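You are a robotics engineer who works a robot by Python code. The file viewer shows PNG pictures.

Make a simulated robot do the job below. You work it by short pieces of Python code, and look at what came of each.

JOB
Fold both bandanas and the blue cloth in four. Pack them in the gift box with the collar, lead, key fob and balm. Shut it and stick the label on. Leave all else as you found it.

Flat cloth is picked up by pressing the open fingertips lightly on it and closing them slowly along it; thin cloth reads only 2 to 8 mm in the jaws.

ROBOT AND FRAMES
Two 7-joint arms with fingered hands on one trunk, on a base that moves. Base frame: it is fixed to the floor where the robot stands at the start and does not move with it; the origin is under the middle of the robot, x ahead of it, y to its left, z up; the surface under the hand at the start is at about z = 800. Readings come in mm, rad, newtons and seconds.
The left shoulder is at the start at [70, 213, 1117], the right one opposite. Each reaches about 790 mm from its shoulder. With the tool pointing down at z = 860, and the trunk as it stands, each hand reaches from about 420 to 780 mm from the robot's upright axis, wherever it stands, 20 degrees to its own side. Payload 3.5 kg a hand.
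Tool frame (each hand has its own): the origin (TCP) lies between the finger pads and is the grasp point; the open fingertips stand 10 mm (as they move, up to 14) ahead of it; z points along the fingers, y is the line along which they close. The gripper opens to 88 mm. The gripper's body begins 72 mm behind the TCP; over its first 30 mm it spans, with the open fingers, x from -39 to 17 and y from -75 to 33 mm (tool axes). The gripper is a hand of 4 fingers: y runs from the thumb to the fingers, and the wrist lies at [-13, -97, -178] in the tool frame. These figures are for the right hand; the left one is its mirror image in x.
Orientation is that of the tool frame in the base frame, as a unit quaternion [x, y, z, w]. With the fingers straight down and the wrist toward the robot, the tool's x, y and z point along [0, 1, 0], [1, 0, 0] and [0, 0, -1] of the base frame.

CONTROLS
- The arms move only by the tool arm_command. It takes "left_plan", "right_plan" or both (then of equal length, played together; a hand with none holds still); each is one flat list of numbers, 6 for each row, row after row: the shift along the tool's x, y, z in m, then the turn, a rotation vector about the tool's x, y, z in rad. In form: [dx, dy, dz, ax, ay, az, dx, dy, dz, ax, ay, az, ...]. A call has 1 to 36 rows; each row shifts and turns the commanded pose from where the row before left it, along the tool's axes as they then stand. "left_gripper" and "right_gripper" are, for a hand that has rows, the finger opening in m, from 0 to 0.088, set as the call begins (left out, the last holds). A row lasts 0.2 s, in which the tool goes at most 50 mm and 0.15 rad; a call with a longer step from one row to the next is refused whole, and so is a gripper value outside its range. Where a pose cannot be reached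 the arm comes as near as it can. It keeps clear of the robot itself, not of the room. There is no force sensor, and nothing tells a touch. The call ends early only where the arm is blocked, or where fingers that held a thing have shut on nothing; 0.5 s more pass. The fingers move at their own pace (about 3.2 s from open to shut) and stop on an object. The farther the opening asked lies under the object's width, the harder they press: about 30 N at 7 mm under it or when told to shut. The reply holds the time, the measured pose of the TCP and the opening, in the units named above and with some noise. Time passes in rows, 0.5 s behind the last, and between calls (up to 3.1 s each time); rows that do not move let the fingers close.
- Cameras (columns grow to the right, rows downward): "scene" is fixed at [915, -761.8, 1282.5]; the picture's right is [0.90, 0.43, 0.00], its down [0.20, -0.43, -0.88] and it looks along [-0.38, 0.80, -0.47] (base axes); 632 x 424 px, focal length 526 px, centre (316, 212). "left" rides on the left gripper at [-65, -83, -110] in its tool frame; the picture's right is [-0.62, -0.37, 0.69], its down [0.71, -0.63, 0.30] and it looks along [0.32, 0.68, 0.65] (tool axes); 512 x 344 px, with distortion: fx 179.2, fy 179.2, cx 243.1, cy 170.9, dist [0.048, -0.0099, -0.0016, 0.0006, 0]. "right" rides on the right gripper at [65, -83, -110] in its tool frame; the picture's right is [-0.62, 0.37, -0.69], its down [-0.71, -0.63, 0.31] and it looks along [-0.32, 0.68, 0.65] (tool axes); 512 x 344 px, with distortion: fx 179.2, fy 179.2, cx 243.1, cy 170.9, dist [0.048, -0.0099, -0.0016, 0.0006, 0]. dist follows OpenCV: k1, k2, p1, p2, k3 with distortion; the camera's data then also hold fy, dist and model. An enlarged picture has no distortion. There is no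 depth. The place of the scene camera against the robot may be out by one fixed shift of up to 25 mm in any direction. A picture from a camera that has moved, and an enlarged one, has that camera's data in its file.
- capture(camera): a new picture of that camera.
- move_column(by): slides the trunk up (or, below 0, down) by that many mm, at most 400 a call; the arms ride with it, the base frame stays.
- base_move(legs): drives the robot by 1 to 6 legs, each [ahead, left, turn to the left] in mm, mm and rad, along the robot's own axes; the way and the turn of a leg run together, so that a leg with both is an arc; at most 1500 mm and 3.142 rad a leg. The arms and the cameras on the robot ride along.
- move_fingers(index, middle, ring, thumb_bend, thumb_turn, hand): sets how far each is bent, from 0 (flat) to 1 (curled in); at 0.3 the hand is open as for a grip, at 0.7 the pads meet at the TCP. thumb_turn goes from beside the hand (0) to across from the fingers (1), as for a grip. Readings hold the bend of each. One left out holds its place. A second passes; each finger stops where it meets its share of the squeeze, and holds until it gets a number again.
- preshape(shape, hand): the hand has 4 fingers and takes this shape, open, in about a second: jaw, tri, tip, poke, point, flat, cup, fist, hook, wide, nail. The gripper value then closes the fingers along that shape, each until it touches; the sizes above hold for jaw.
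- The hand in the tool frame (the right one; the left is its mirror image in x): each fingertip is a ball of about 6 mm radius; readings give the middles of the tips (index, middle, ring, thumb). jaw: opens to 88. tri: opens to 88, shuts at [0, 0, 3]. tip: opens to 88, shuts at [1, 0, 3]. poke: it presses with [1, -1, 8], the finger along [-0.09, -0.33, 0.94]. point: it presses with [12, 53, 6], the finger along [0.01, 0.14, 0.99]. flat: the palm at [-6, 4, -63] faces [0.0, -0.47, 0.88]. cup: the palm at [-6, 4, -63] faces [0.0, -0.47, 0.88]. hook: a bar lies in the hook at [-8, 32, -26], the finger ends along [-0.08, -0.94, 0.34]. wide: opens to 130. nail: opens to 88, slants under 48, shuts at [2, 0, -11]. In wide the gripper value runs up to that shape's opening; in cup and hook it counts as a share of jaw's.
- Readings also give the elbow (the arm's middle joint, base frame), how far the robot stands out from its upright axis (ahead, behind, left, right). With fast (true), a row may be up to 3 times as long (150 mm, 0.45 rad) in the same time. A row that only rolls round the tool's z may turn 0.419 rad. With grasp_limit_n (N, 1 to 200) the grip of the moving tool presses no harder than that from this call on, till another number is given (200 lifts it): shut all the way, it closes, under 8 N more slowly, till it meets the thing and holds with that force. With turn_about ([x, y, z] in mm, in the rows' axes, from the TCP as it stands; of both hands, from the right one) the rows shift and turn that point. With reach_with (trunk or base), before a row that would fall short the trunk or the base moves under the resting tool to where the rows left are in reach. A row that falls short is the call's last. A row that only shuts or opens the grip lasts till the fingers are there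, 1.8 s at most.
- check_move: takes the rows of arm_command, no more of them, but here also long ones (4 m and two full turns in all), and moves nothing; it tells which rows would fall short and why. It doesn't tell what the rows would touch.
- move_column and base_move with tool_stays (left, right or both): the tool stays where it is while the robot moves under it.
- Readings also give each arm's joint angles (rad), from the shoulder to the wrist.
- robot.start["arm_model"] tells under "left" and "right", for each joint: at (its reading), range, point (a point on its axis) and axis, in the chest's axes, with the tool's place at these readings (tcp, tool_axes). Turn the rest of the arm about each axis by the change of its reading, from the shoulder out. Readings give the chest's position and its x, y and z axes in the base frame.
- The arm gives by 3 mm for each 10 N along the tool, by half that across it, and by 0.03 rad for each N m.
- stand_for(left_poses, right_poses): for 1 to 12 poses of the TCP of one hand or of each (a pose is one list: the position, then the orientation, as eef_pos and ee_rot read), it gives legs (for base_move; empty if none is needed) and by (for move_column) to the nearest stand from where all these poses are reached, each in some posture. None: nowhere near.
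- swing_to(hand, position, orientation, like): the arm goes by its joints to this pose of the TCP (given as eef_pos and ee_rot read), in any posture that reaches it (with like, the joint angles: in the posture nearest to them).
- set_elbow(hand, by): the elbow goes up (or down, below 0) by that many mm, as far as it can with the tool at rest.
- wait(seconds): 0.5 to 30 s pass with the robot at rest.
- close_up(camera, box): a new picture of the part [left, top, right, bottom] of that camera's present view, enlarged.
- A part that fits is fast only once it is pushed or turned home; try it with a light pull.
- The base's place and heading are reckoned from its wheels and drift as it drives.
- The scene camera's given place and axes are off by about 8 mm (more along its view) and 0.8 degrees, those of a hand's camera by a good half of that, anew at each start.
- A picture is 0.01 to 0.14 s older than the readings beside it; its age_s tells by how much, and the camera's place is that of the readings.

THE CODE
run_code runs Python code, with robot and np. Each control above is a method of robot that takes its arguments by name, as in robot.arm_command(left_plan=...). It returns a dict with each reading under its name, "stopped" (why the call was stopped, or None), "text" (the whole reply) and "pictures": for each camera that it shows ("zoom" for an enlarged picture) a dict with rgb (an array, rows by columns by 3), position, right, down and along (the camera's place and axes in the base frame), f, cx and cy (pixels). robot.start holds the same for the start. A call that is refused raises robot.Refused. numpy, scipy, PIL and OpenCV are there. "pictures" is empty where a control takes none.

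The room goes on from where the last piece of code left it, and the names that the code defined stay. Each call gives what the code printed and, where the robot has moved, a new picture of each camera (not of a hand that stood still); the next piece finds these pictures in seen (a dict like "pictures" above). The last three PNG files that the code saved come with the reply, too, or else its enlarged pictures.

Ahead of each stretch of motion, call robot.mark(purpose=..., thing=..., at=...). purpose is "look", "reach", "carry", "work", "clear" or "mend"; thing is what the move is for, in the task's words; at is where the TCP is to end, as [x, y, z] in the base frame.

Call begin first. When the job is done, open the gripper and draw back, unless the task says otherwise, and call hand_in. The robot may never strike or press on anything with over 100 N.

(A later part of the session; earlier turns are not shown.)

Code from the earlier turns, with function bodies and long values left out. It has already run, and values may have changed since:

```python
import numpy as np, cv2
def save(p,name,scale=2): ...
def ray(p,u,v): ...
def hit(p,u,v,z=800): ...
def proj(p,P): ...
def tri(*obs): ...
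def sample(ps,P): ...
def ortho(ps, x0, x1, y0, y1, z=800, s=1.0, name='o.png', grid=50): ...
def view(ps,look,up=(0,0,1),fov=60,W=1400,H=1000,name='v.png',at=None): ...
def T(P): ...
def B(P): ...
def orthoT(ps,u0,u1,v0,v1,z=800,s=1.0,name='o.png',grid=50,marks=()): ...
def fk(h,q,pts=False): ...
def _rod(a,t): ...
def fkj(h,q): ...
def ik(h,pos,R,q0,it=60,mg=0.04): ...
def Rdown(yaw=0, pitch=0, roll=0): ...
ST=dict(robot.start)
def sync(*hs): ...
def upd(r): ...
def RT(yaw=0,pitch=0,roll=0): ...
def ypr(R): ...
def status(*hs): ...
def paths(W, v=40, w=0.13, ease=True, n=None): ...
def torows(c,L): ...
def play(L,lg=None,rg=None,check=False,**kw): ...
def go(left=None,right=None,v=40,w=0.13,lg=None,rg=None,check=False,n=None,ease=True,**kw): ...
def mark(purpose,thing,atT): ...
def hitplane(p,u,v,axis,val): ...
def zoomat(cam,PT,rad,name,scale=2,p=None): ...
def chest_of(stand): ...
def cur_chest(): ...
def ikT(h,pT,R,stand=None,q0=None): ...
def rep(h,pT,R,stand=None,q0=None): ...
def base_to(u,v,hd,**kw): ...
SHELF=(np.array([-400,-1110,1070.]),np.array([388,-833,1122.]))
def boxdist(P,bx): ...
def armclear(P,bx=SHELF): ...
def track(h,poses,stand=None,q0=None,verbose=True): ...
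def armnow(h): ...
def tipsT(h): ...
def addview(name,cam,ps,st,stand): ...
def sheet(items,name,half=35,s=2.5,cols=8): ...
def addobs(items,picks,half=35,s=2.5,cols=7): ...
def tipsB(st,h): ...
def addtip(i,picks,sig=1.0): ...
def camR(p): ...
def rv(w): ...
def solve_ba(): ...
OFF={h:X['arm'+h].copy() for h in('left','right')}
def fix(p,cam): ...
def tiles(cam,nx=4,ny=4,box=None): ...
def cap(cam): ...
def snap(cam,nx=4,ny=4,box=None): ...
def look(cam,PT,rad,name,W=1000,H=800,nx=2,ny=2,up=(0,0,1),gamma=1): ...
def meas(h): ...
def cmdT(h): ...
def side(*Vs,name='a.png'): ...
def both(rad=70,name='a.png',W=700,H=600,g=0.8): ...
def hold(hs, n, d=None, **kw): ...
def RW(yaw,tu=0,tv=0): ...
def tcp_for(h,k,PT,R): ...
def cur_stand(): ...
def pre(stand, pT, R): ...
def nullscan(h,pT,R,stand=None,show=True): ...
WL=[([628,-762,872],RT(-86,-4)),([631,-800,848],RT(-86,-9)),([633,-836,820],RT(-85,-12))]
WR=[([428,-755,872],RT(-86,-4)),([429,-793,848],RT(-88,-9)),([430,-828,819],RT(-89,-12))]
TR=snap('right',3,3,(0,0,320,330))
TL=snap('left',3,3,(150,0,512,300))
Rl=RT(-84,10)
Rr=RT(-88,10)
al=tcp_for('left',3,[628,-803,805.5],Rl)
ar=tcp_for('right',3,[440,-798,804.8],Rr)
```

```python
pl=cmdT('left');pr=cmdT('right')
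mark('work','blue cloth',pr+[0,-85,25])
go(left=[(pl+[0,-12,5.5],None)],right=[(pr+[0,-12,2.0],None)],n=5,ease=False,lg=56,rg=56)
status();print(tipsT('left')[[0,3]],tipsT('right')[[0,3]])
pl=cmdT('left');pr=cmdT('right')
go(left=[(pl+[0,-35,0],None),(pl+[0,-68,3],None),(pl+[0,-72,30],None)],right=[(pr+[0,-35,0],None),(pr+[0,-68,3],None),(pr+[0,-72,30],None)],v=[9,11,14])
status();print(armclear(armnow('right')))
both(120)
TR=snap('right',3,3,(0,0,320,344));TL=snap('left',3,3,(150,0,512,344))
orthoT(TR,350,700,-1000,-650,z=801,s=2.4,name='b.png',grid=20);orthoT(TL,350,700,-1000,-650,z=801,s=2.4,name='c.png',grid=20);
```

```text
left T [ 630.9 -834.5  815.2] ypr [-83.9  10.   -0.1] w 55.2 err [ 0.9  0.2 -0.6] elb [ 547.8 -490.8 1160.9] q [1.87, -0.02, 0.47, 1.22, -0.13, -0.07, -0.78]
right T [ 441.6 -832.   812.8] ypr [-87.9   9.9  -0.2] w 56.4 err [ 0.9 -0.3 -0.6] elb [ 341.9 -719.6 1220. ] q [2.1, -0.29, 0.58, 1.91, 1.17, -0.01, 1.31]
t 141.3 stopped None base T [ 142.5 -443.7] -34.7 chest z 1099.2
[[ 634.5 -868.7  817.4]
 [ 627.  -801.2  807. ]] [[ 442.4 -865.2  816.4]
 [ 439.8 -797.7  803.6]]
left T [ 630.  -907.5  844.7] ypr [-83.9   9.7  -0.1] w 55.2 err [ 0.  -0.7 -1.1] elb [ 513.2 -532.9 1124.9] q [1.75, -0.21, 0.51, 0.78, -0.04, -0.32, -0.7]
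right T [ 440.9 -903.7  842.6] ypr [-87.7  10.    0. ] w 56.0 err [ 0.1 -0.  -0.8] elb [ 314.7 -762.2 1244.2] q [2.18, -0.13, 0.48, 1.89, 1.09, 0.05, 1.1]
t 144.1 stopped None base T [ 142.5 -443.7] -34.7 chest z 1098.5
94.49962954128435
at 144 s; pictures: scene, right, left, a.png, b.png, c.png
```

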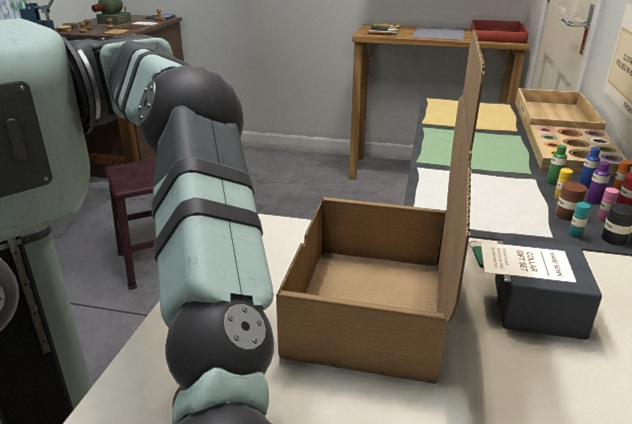

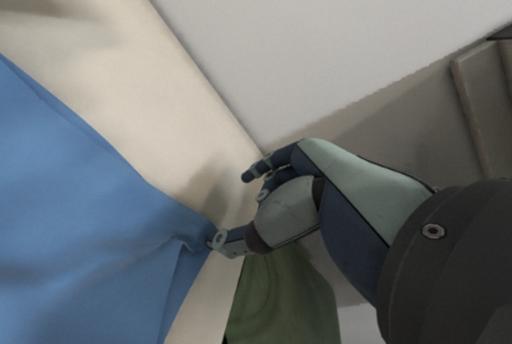

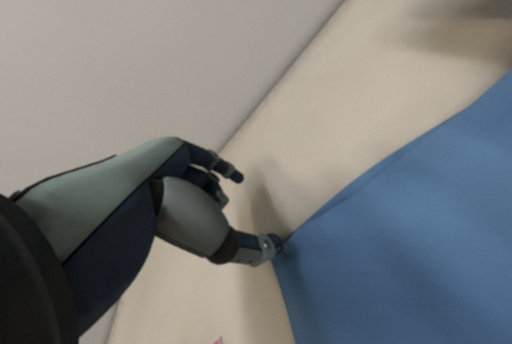

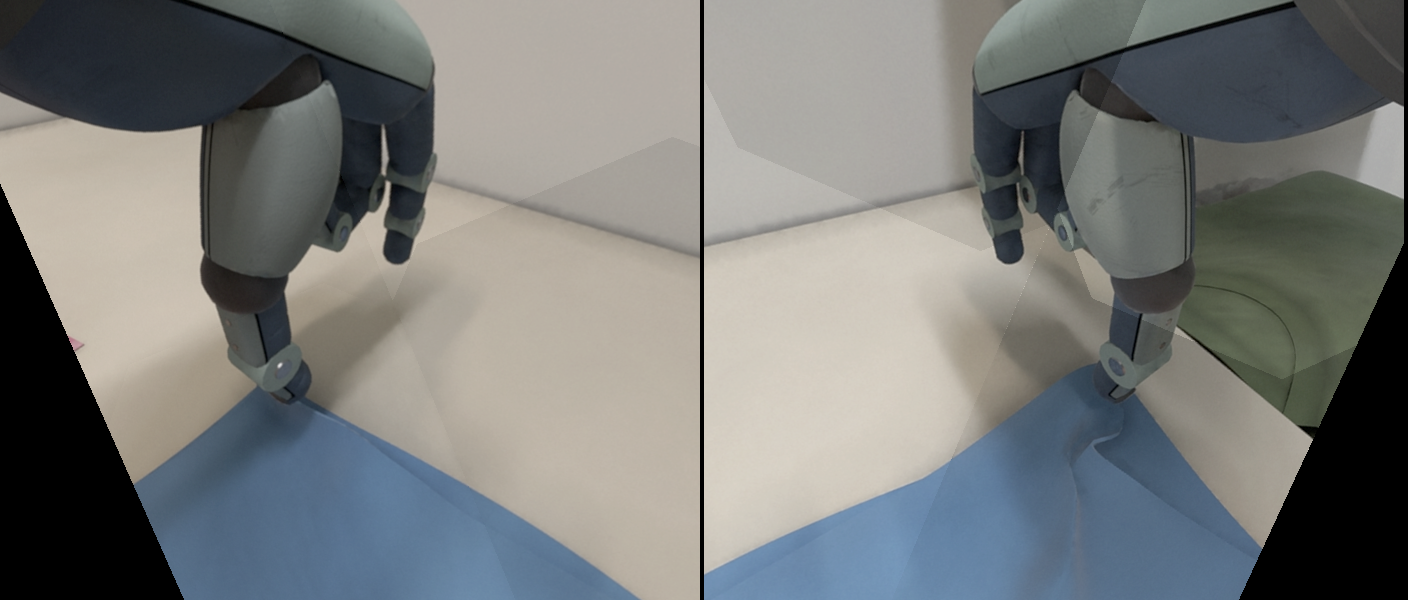

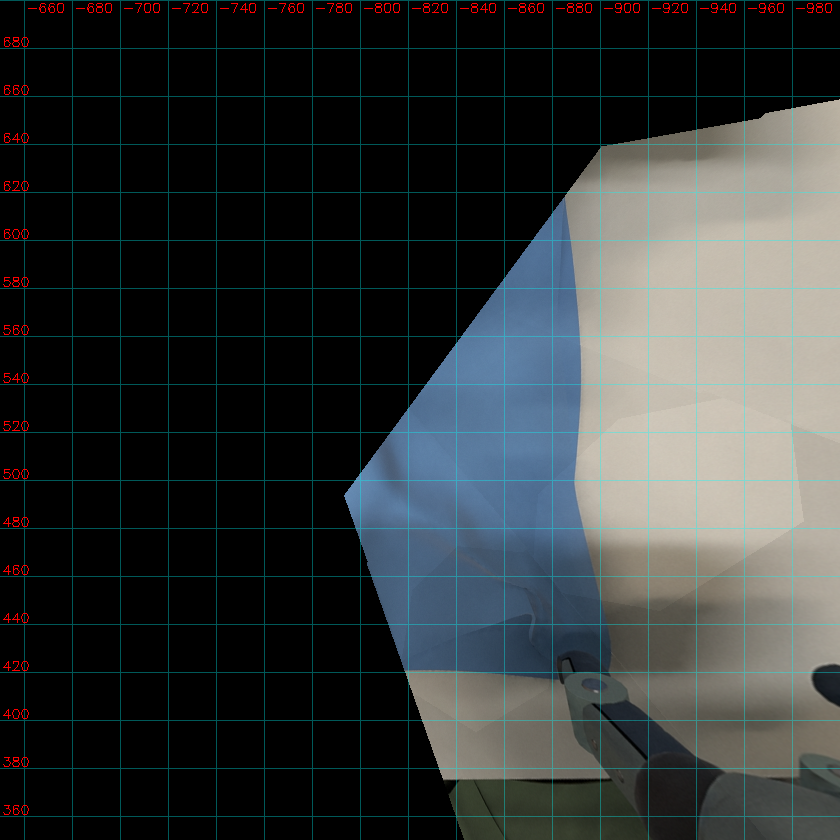

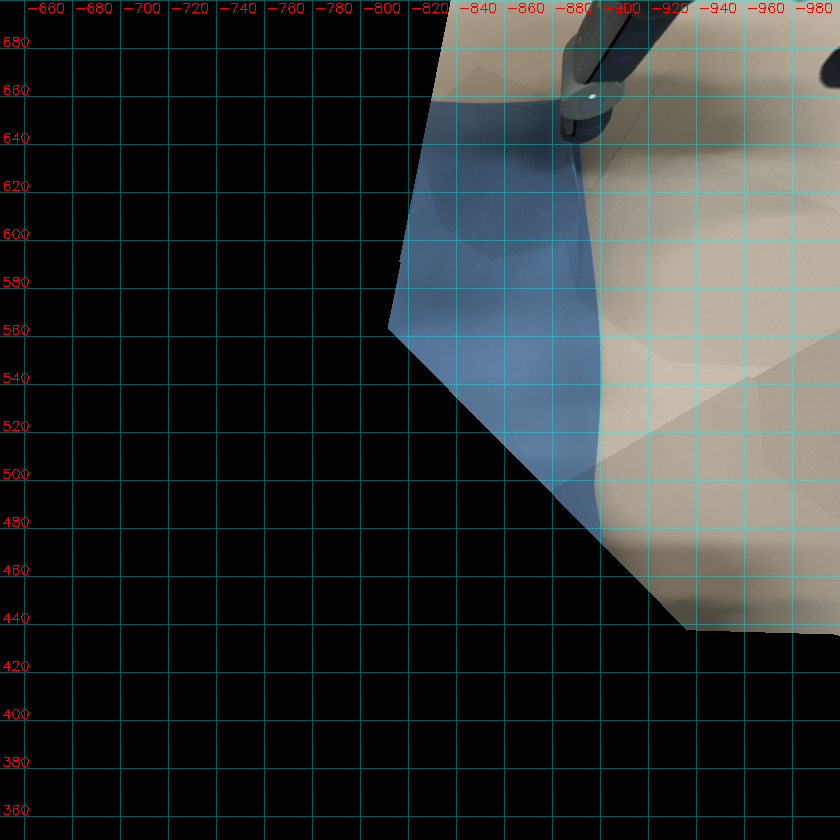

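```python
for yw in (-20,-35,-50):
    track('left',[([635,-832,860],RT(yw)),([632,-832,808],RT(yw)),([538,-832,875],RT(yw,6)),([468,-832,822],RT(yw,15))])
track('right',[([430,-800,900],RT(-80)),([400,-650,1000],RT(-60))])
track('right',[([430,-800,900],RT(-80)),([330,-720,950],RT(-30))]);
```

```text
left [ 635 -832  860] ypr [-20.  -0.   0.] OK  q 1.88 -0.36 0.73 0.88 0.97 -0.15 0.06 elb [ 468. -559. 1161.] j5 [ 500. -768. 1088.] shelf 129/129
   left [ 632 -832  808] ypr [-20.  -0.   0.] OK  q 1.72 -0.36 0.78 0.79 0.99 -0.02 -0.01 elb [ 473. -564. 1119.] j5 [ 503. -771. 1043.] shelf 133/129
   left [ 538 -832  875] ypr [-20.   6.   0.] OK  q 1.83 -0.36 1.20 1.10 1.38 0.31 0.17 elb [ 462. -564. 1158.] j5 [ 404. -774. 1107.] shelf 62/62
   left [ 468 -832  822] ypr [-20.  15.   0.] NO 44/44 q 1.66 -0.36 1.21 1.29 1.43 0.65 0.37 elb [ 467. -567. 1112.] j5 [ 364. -753. 1041.] shelf 85/60
   left [ 635 -832  860] ypr [-35.  -0.   0.] OK  q 1.98 -0.27 0.65 1.10 0.70 -0.13 -0.03 elb [ 485. -540. 1188.] j5 [ 521. -737. 1089.] shelf 164/164
   left [ 632 -832  808] ypr [-35.  -0.   0.] OK  q 1.86 -0.30 0.60 1.05 0.67 -0.06 -0.02 elb [ 487. -549. 1153.] j5 [ 521. -739. 1041.] shelf 166/164
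   left [ 538 -832  875] ypr [-35.   6.   0.] OK  q 2.12 -0.36 0.83 1.42 0.89 0.10 0.24 elb [ 448. -548. 1221.] j5 [ 414. -732. 1099.] shelf 100/100
   left [ 468 -832  822] ypr [-35.  15.  -0.] OK  q 1.63 -0.36 1.25 1.36 1.43 0.77 0.22 elb [ 467. -568. 1105.] j5 [ 347. -744. 1039.] shelf 94/94
   left [ 635 -832  860] ypr [-50.  -0.   0.] OK  q 2.01 -0.19 0.60 1.19 0.47 -0.13 -0.22 elb [ 502. -523. 1198.] j5 [ 548. -712. 1090.] shelf 201/201
   left [ 632 -832  808] ypr [-50.  -0.   0.] OK  q 1.89 -0.22 0.56 1.14 0.44 -0.05 -0.23 elb [ 505. -533. 1164.] j5 [ 549. -715. 1041.] shelf 202/200
   left [ 538 -832  875] ypr [-50.   6.   0.] OK  q 2.16 -0.27 0.76 1.54 0.62 0.15 0.02 elb [ 467. -528. 1237.] j5 [ 447. -705. 1101.] shelf 132/132
   left [ 468 -832  822] ypr [-50.  15.   0.] OK  q 1.94 -0.36 0.92 1.62 0.92 0.59 0.18 elb [ 461. -558. 1179.] j5 [ 368. -704. 1037.] shelf 134/127
   right [ 430 -800  900] ypr [-80.  -0.   0.] OK  q 2.44 -0.07 0.74 2.13 1.06 -0.12 1.10 elb [ 272. -742. 1308.] j5 [ 385. -662. 1133.] shelf 102/92
   right [ 400 -650 1000] ypr [-60.  -0.   0.] OK  q 2.82 -0.08 1.27 2.30 1.07 -0.44 1.10 elb [ 191. -672. 1373.] j5 [ 292. -542. 1222.] shelf 173/114
   right [ 430 -800  900] ypr [-80.  -0.   0.] OK  q 2.44 -0.07 0.74 2.13 1.06 -0.12 1.10 elb [ 272. -742. 1308.] j5 [ 385. -662. 1133.] shelf 102/92
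   right [ 330 -720  950] ypr [-30.  -0.   0.] NO 68/68 q 2.26 0.46 1.44 2.47 1.43 -0.04 0.35 elb [ 198. -869. 1271.] j5 [ 285. -672. 1211.] shelf 93/93
at 144 s; pictures: none, as the robot has not moved
```

```python
for yw in (-35,-45):
    track('right',[([540,-860,860],RT(-65)),([635,-832,850],RT(yw)),([632,-832,808],RT(yw)),([538,-832,875],RT(yw-5,6)),([468,-832,822],RT(yw-12,15))])
nullscan('right',[468,-832,822],RT(-45,15));
track('left',[([640,-760,920],RT(-70)),([660,-600,980],RT(-40))]);
```

```text
right [ 540 -860  860] ypr [-65.  -0.   0.] OK  q 2.21 -0.10 0.52 1.65 0.82 -0.03 0.58 elb [ 311. -764. 1251.] j5 [ 468. -737. 1095.] shelf 94/94
   right [ 635 -832  850] ypr [-35.  -0.   0.] OK  q 2.08 -0.16 0.46 1.35 0.47 -0.06 0.06 elb [ 331. -761. 1217.] j5 [ 510. -760. 1083.] shelf 84/84
   right [ 632 -832  808] ypr [-35.  -0.   0.] OK  q 1.98 -0.17 0.43 1.32 0.46 0.00 0.06 elb [ 341. -765. 1190.] j5 [ 510. -762. 1044.] shelf 72/72
   right [ 538 -832  875] ypr [-40.   6.   0.] OK  q 2.32 -0.04 0.49 1.91 0.57 0.28 0.29 elb [ 285. -770. 1281.] j5 [ 420. -742. 1106.] shelf 87/73
   right [ 468 -832  822] ypr [-47.  15.  -0.] OK  q 2.18 -0.19 0.45 2.16 0.88 0.67 0.83 elb [ 325. -745. 1241.] j5 [ 370. -697. 1027.] shelf 112/88
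   right [ 540 -860  860] ypr [-65.  -0.   0.] OK  q 2.21 -0.10 0.52 1.65 0.82 -0.03 0.58 elb [ 311. -764. 1251.] j5 [ 468. -737. 1095.] shelf 94/94
   right [ 635 -832  850] ypr [-45.  -0.   0.] OK  q 2.06 -0.22 0.47 1.29 0.61 -0.11 0.22 elb [ 340. -746. 1210.] j5 [ 521. -739. 1081.] shelf 100/95
   right [ 632 -832  808] ypr [-45.  -0.   0.] OK  q 1.96 -0.23 0.44 1.26 0.59 -0.04 0.23 elb [ 349. -749. 1183.] j5 [ 522. -740. 1042.] shelf 89/89
   right [ 538 -832  875] ypr [-50.   6.   0.] OK  q 2.30 -0.11 0.53 1.86 0.73 0.20 0.49 elb [ 298. -754. 1275.] j5 [ 434. -718. 1102.] shelf 108/91
   right [ 468 -832  822] ypr [-57.  15.   0.] OK  q 2.16 -0.27 0.49 2.09 1.01 0.49 1.04 elb [ 335. -724. 1234.] j5 [ 385. -673. 1022.] shelf 133/109
    q 2.25 -0.36 0.30 2.18 0.66 0.67 0.87 elb [ 333. -698. 1248.] shelf 133
    q 2.14 -0.09 0.50 2.16 0.93 0.73 0.74 elb [ 315. -774. 1236.] shelf 92
    q 1.99 0.15 0.74 2.14 1.20 0.81 0.62 elb [ 293. -838. 1199.] shelf 43
    q 1.85 0.29 0.94 2.12 1.39 0.88 0.55 elb [ 276. -871. 1162.] shelf 7
   left [ 640 -760  920] ypr [-70.  -0.   0.] OK  q 2.27 0.06 0.50 1.54 0.15 -0.19 -0.53 elb [ 524. -444. 1269.] j5 [ 594. -618. 1148.] shelf 279/249
   left [ 660 -600  980] ypr [-40.  -0.   0.] OK  q 2.69 0.30 0.39 2.05 0.43 -0.04 -0.17 elb [ 489. -330. 1343.] j5 [ 559. -499. 1214.] shelf 366/287
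at 144 s; pictures: none, as the robot has not moved
```

```python
WL=[([640,-780,920],RT(-72,4)),([665,-590,980],RT(-45))];WR=[([510,-865,870],RT(-68,4)),([628,-838,845],RT(-40))]
mark('reach','blue cloth',WR[-1][0])
go(left=WL,right=WR,rg=42,v=35)
status();print(armclear(armnow('right')))
TR=snap('right',3,3,(0,0,320,344));TL=snap('left',3,3,(200,0,512,250))
orthoT(TR,500,720,-950,-730,z=801,s=3.6,name='b.png',grid=20,marks=tipsT('right')[[0,3]]);orthoT(TL,350,720,-1000,-650,z=801,s=2.4,name='c.png',grid=20);
look('left',[480,-840,800],130,'a.png',gamma=0.9);
```

```text
left T [ 665.2 -589.1  978.4] ypr [-45.3   0.1  -0.1] w 55.2 err [ 0.2  0.9 -1.6] elb [ 498.3 -304.8 1336.9] q [2.69, 0.4, 0.38, 2.07, 0.41, -0.03, -0.32]
right T [ 628.9 -837.3  843.8] ypr [-39.9   0.2  -0.1] w 40.8 err [ 0.9  0.7 -1.2] elb [ 331.9 -758.3 1215. ] q [2.07, -0.17, 0.46, 1.35, 0.54, -0.05, 0.14]
t 147.3 stopped None base T [ 142.5 -443.7] -34.7 chest z 1098.8
88.90754651171441
at 147 s; pictures: scene, right, left, b.png, c.png, a.png
```

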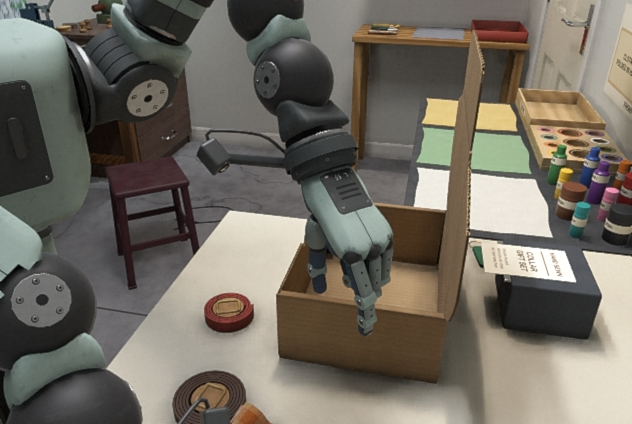

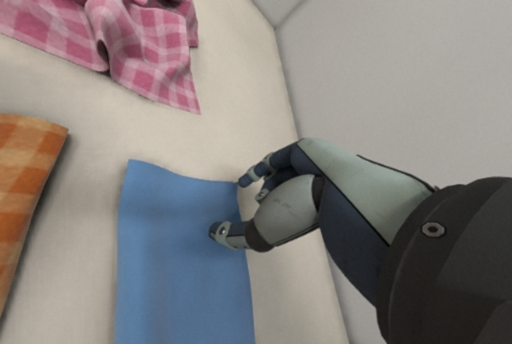

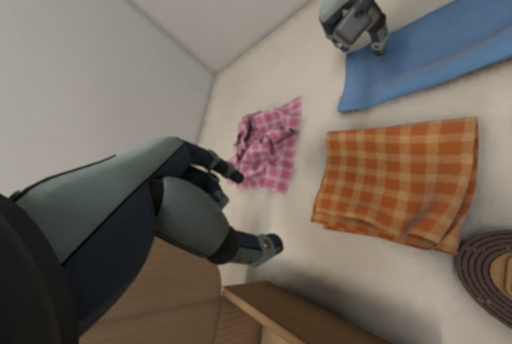

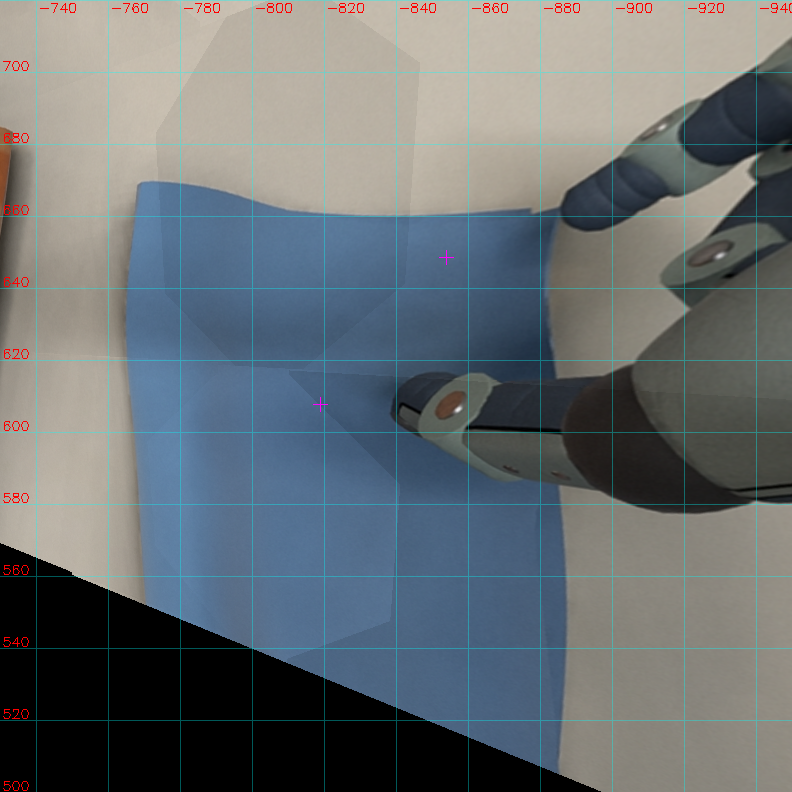

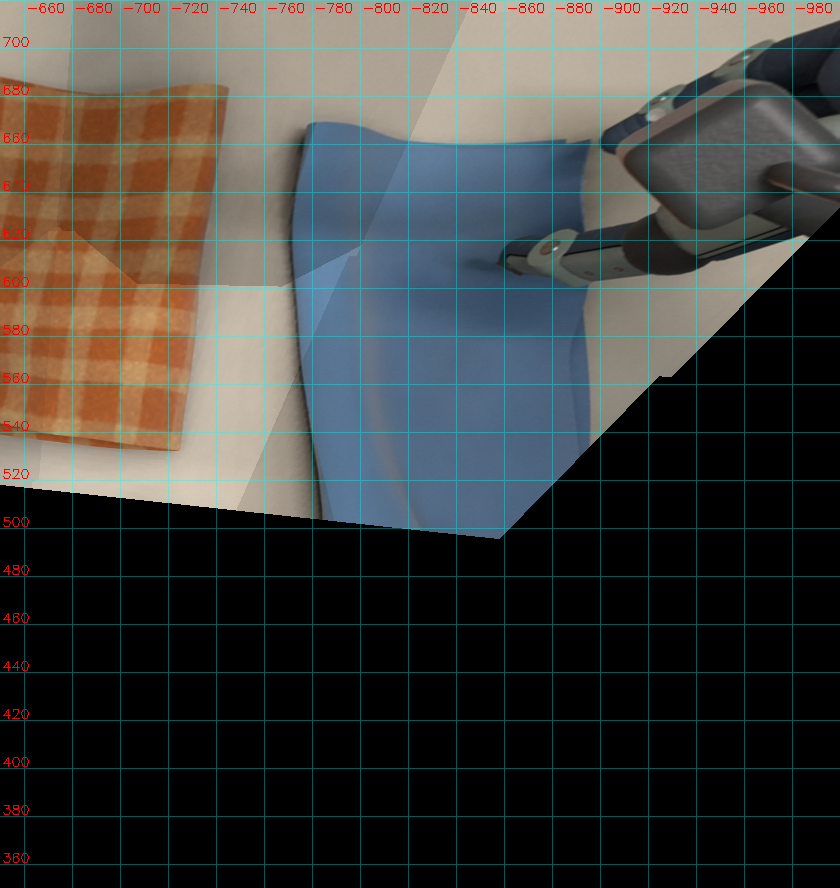

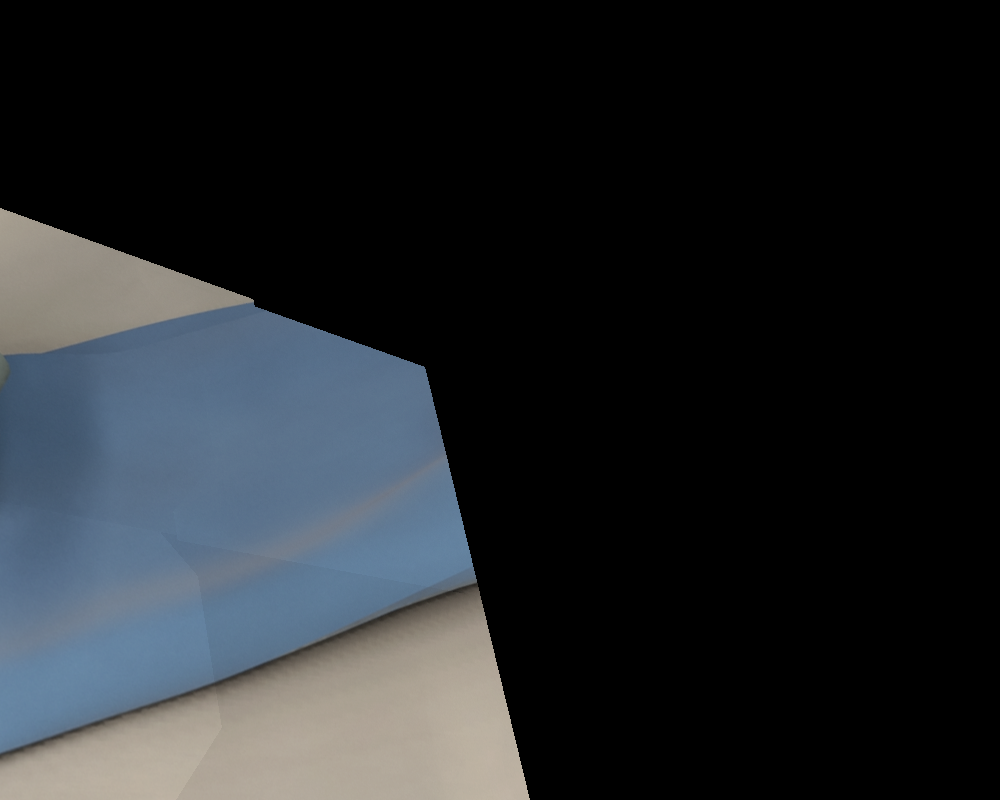

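```python
pr=np.array([632,-835,806.])
mark('reach','blue cloth',pr)
go(right=[(pr+[0,0,10],RT(-37)),(pr,RT(-37))],v=[16,5])
status('right');print(armclear(armnow('right')),tipsT('right')[[0,3]])
side(look('right',T(meas('right')[0]),60,None,W=700,H=600,gamma=0.8),look('left',T(meas('right')[0]),70,None,W=700,H=600,gamma=0.8))
```

```text
right T [ 633.1 -834.8  805.6] ypr [-37.1  -0.   -0.3] w 40.8 err [ 1.1  0.2 -0.4] elb [ 341.5 -760.2 1187.1] q [1.97, -0.19, 0.43, 1.29, 0.48, -0.01, 0.1]
t 148.5 stopped None base T [ 142.5 -443.7] -34.7 chest z 1098.8
77.95462617315232 [[ 653.5 -850.4  803.1]
 [ 610.9 -817.6  803.3]]
at 149 s; pictures: scene, right, a.png
```

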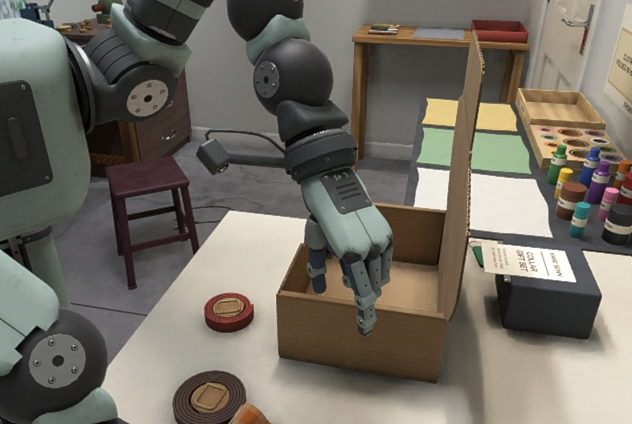

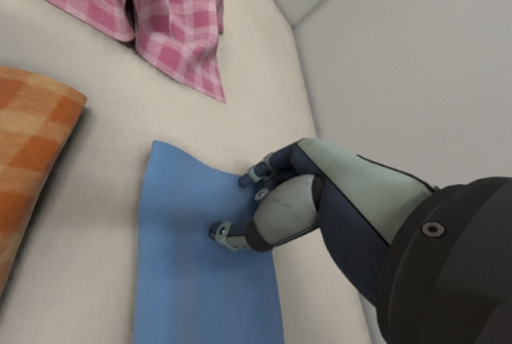

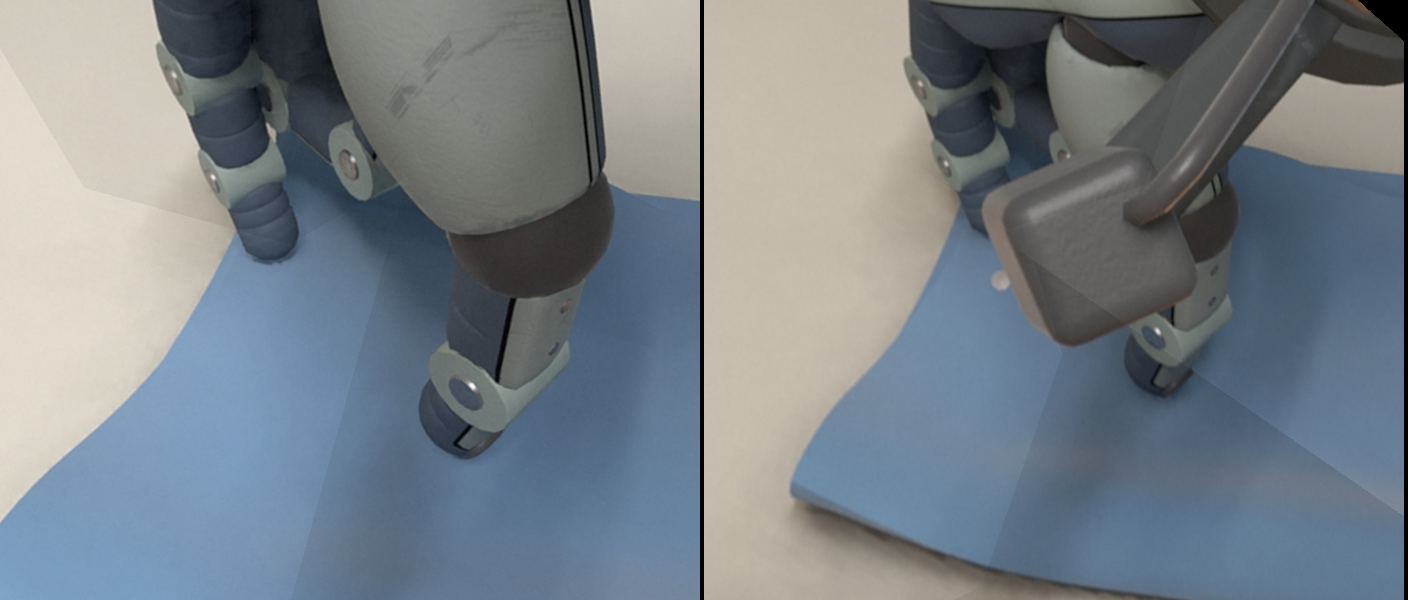

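```python
mark('work','blue cloth',pr+[0,0,-2])
go(right=[(pr+[0,0,-2],None)],n=1);status('right')
hold(['right'],12,rg=0,grasp_limit_n=7)
status('right');print(ST['right_fingertips'])
side(look('right',T(meas('right')[0]),70,None,W=700,H=600,gamma=0.8),look('left',T(meas('right')[0]),80,None,W=700,H=600,gamma=0.8))
```

```text
right T [ 633.  -834.6  805.1] ypr [-37.1   0.2  -0.1] w 42.0 err [1.  0.4 1.1] elb [ 342.6 -760.5 1186.1] q [1.97, -0.19, 0.43, 1.29, 0.48, -0.0, 0.1]
t 149.2 stopped None base T [ 142.5 -443.7] -34.7 chest z 1099.3
right T [ 633.  -834.6  805.6] ypr [-37.1   0.   -0.2] w 0.0 err [1.  0.4 1.6] elb [ 342.7 -760.8 1187.1] q [1.97, -0.19, 0.43, 1.29, 0.48, -0.01, 0.1]
t 153.7 stopped None base T [ 142.5 -443.7] -34.7 chest z 1099.2
[[5.5, 0.1, 2.8], [-7.1, -2.4, -48.9], [-20.7, -2.6, -54.6], [-0.4, -9.7, 2.9]]
at 154 s; pictures: scene, right, a.png
```

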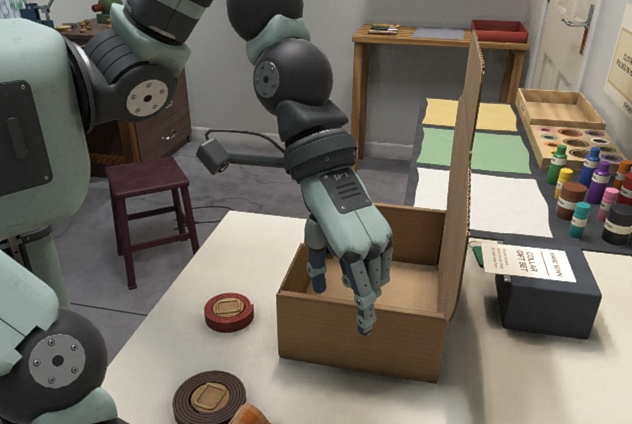

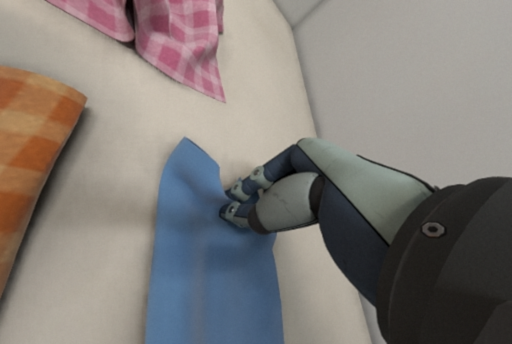

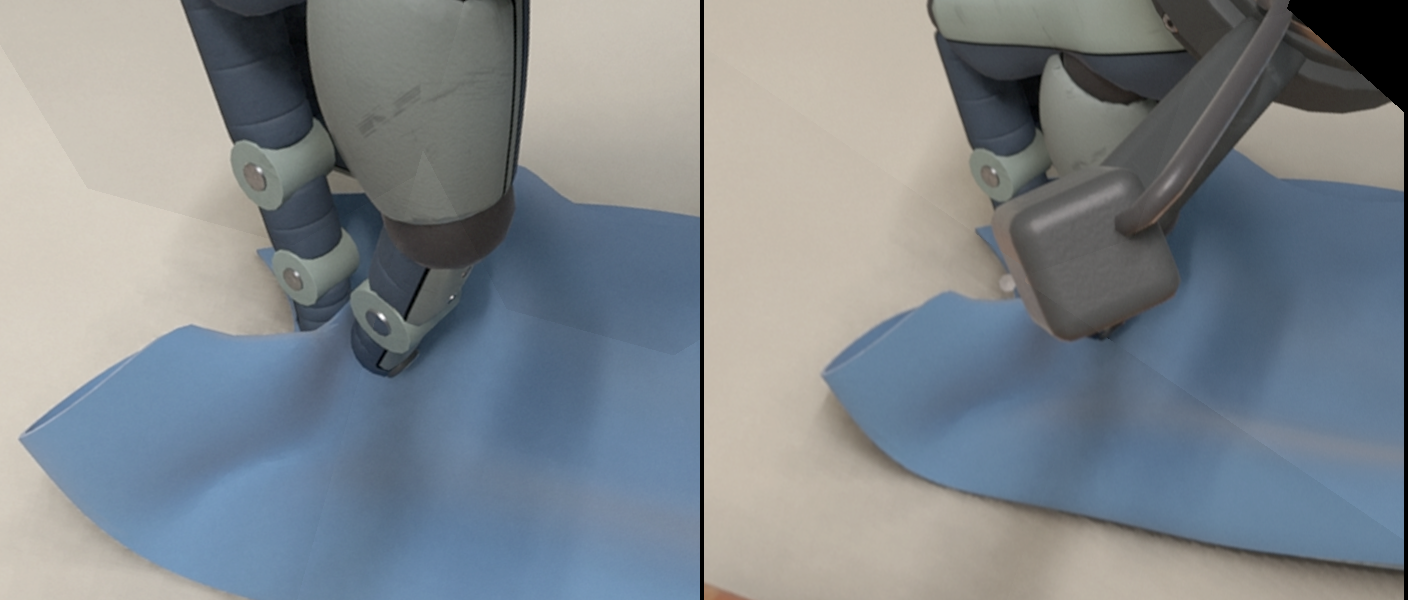

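```python
mark('work','blue cloth',[560,-838,872])
go(right=[([630,-835,813],None),([562,-838,872],RT(-42,5))],v=[6,16],rg=0,grasp_limit_n=15)
status('right');print(ST['right_fingertips'],armclear(armnow('right')))
side(look('right',T(meas('right')[0])+[0,0,-30],120,None,W=700,H=600,gamma=0.8),look('left',T(meas('right')[0])+[10,0,-40],110,None,W=700,H=600,gamma=0.8))
TR=snap('right',3,3,(0,0,400,344));orthoT(TR,350,720,-1000,-650,z=801,s=2.4,name='c.png',grid=20);
```

```text
right T [ 562.3 -837.2  871.3] ypr [-42.    4.9  -0.2] w 0.0 err [ 0.3  0.8 -0.7] elb [ 296.8 -763.4 1269. ] q [2.27, -0.09, 0.49, 1.77, 0.59, 0.19, 0.29]
t 155.9 stopped None base T [ 142.5 -443.7] -34.7 chest z 1099.2
[[2.4, 1.8, 2.5], [-7.1, -2.4, -48.9], [-20.7, -2.6, -54.6], [-2.3, -9.4, 2.7]] 93.5644240128504
at 156 s; pictures: scene, right, a.png, c.png
```

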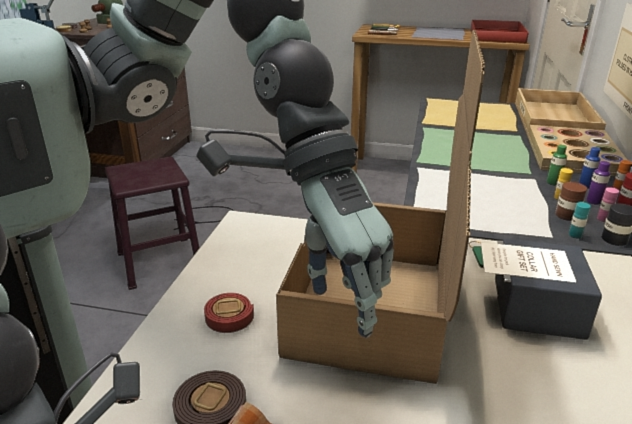

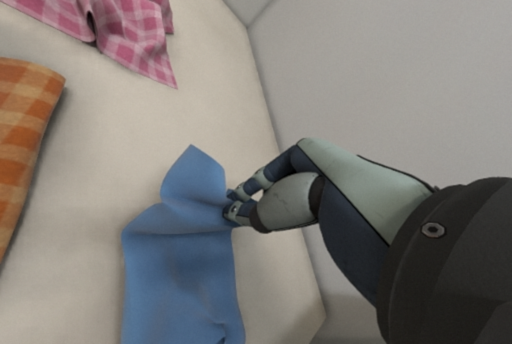

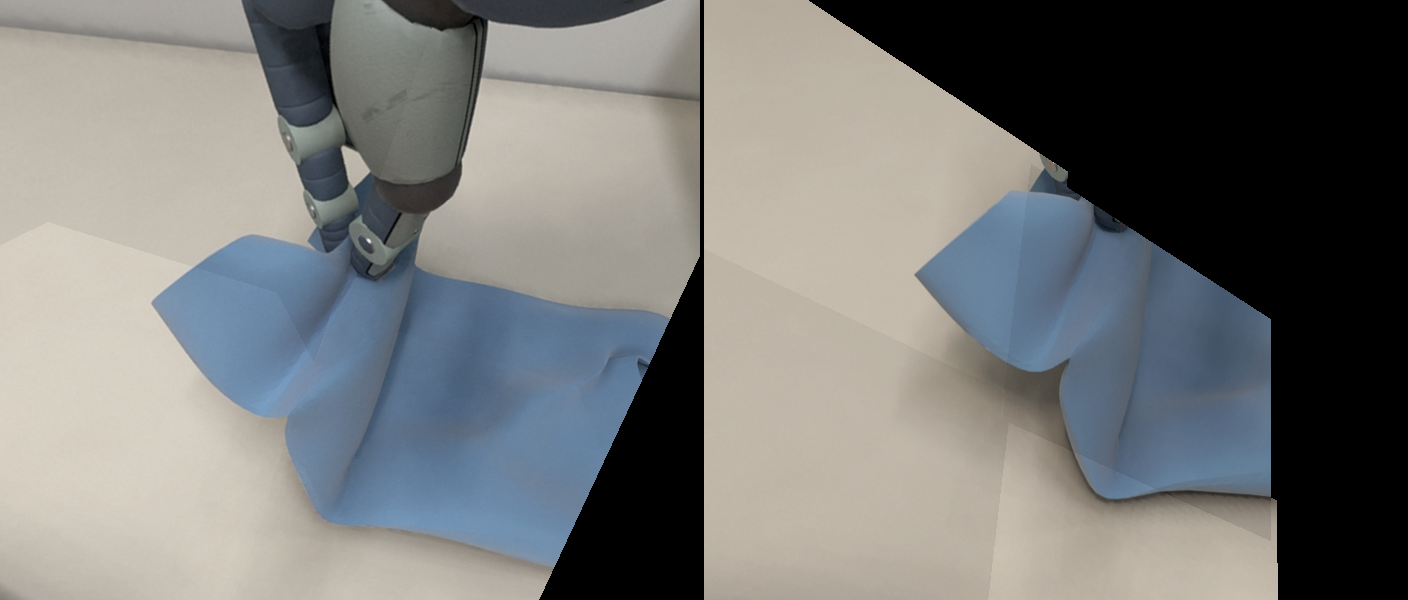

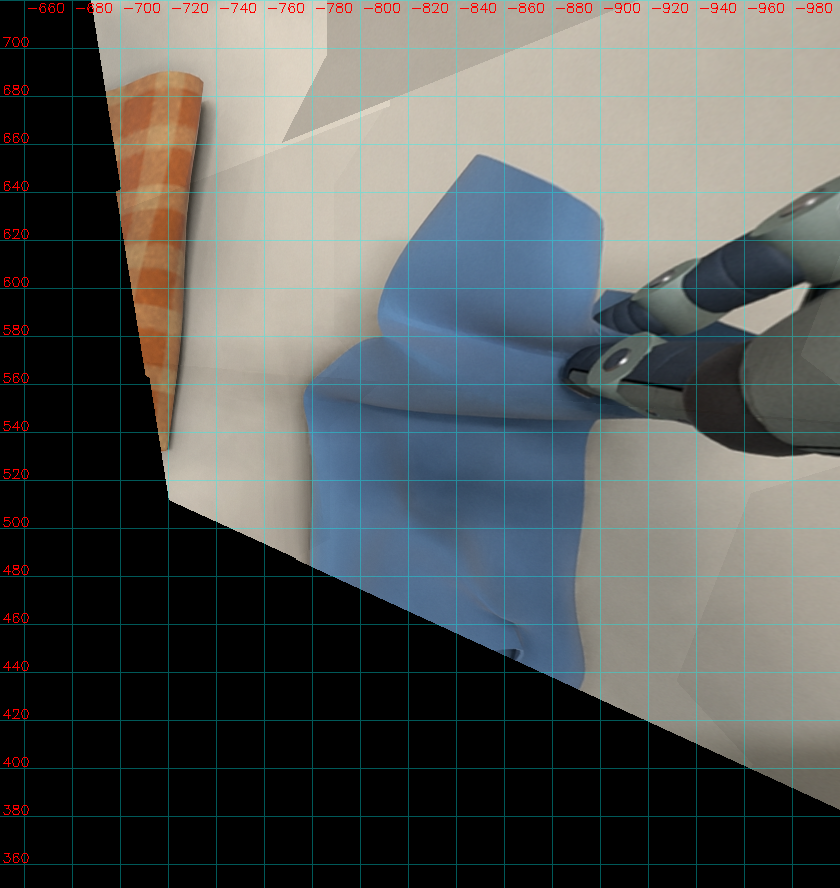

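```python
WR=[([515,-838,855],RW(-44,18)),([472,-838,826],RW(-45,25))]
track('right',WR)
mark('work','blue cloth',WR[-1][0])
go(right=WR,v=14,w=0.09)
status('right');print(ST['right_fingertips'],armclear(armnow('right')))
look('right',T(meas('right')[0])+[10,20,-15],110,'a.png',gamma=0.8)
TR=snap('right',3,3,(0,0,400,344));orthoT(TR,350,720,-1000,-650,z=803,s=2.4,name='c.png',grid=20);
```

```text
right [ 515 -838  855] ypr [-45.  13.  13.] OK  q 2.26 0.08 0.42 2.09 0.47 0.68 0.40 elb [ 274. -806. 1266.] j5 [ 375. -767. 1071.] shelf 55/55
   right [ 472 -838  826] ypr [-48.  17.  18.] OK  q 2.15 0.14 0.31 2.23 0.33 1.04 0.36 elb [ 275. -832. 1237.] j5 [ 329. -780. 1027.] shelf 29/29
STOPPED stopped in row 7 (right hand): the arm was blocked; the commanded pose is now the measured one
right T [ 507.7 -819.9  850.4] ypr [-45.1  13.8  13.9] w 0.0 err [0. 0. 0.] elb [ 281.1 -800.8 1263.1] q [2.24, 0.05, 0.46, 2.15, 0.54, 0.76, 0.49]
t 158.6 stopped stopped in row 7 (right hand): the arm was blocked; the commanded pose is now the measured one base T [ 142.8 -443.9] -34.7 chest z 1099.1
[[2.4, 1.8, 2.5], [-7.1, -2.4, -48.9], [-20.7, -2.6, -54.6], [-2.3, -9.4, 2.7]] 69.49896343817026
at 159 s; pictures: scene, right, a.png, c.png
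```

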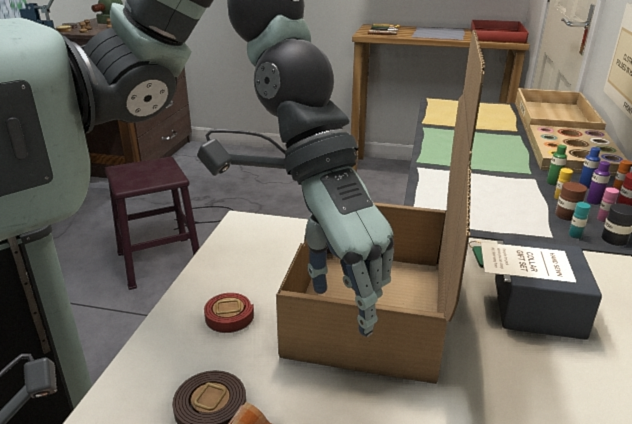

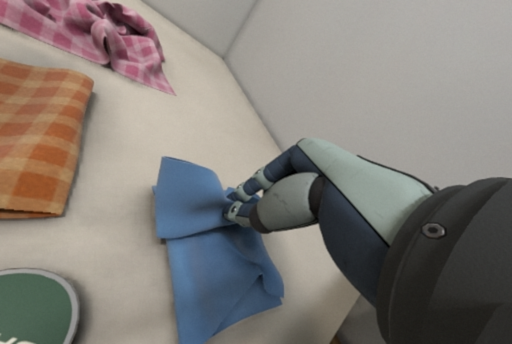

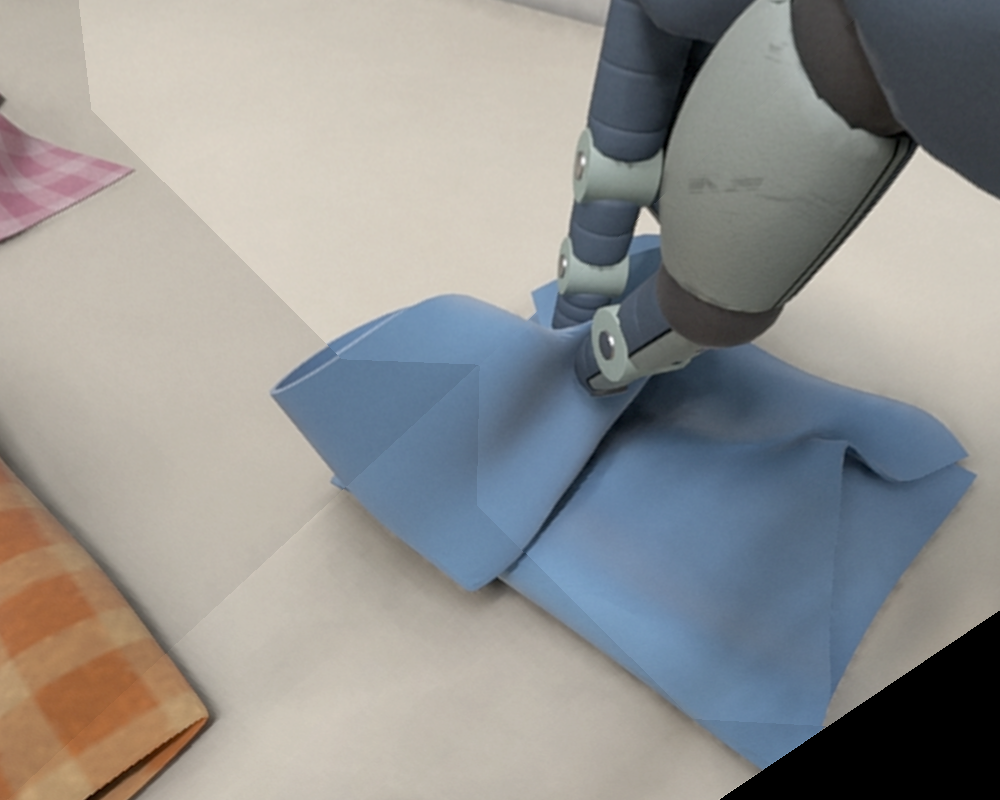

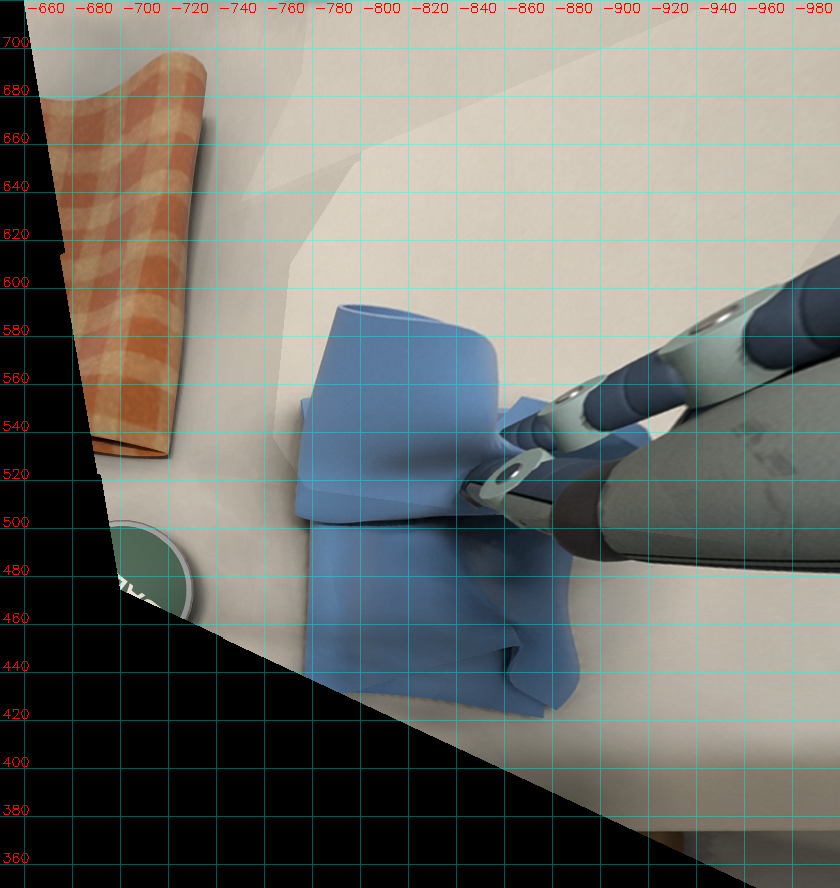

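```python
WING=(np.array([762,-575,897.]),np.array([800,-120,1095.]));LID=(np.array([762,-478,897.]),np.array([805,-218,1200.]))
OBST={'shelf':(SHELF,70),'wing':(WING,62),'lid':(LID,62)}
def predict(L):
    c,Rc=cur_chest();out={}
    for h in L:
        q=np.array(ST[h+'_joint angles']);cl={k:1e9 for k in OBST};worst=0
        for p,R in L[h]:
            q,n,P=ik(h,Rc.T@(p-OFF[h]-c),Rc.T@R,q,it=30,mg=0.02);P=T(P@Rc.T+c);worst=max(worst,n)
            for k,(bx,_) in OBST.items(): cl[k]=min(cl[k],armclear(P,bx))
        out[h]=(cl,worst)
    return out
def go(left=None,right=None,v=40,w=0.13,lg=None,rg=None,check=False,n=None,ease=True,force=False,**kw):
    W={}
    if left is not None:W['left']=left
    if right is not None:W['right']=right
    L=paths(W,v,w,ease,n)
    pr=predict(L)
    for h,(cl,worst) in pr.items():
        now={k:armclear(armnow(h),OBST[k][0]) for k in cl}
        bad=[k for k in cl if cl[k]<min(OBST[k][1],now[k]-3)]
        if check or bad or worst>4: print(h,{k:round(x) for k,x in cl.items()},'ik miss %.0f'%worst)
        if (bad or worst>4) and not check and not force: raise RuntimeError('not moved: clearance or reach '+h)
    return play(L,lg,rg,check,**kw)
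WR=[([497,-826,846],RT(-50,16)),([472,-838,826],RT(-52,18))]
track('right',WR)
mark('work','blue cloth',WR[-1][0])
go(right=WR,v=12,w=0.09)
status('right');print(ST['right_fingertips'],armclear(armnow('right')))
look('right',T(meas('right')[0])+[10,20,-15],110,'a.png',gamma=0.8)
TR=snap('right',3,3,(0,0,400,344));orthoT(TR,350,720,-1000,-650,z=803,s=2.4,name='c.png',grid=20);
```

```text
right [ 497 -826  846] ypr [-50.  16.  -0.] OK  q 2.22 -0.19 0.53 2.07 0.95 0.54 0.83 elb [ 322. -738. 1252.] j5 [ 395. -681. 1048.] shelf 127/78
   right [ 472 -838  826] ypr [-52.  18.  -0.] OK  q 2.14 -0.23 0.48 2.12 1.04 0.63 0.99 elb [ 335. -735. 1230.] j5 [ 378. -681. 1018.] shelf 122/122
right T [ 471.9 -836.9  826.3] ypr [-51.8  18.    0. ] w 0.0 err [-0.1  1.1  0.3] elb [ 331.1 -748.4 1227. ] q [2.12, -0.19, 0.53, 2.12, 1.1, 0.64, 0.98]
t 160.9 stopped None base T [ 142.8 -443.7] -34.6 chest z 1099.3
[[2.4, 1.8, 2.5], [-7.1, -2.4, -48.9], [-20.7, -2.6, -54.6], [-2.3, -9.4, 2.7]] 115.36764774354513
at 161 s; pictures: scene, right, a.png, c.png
```

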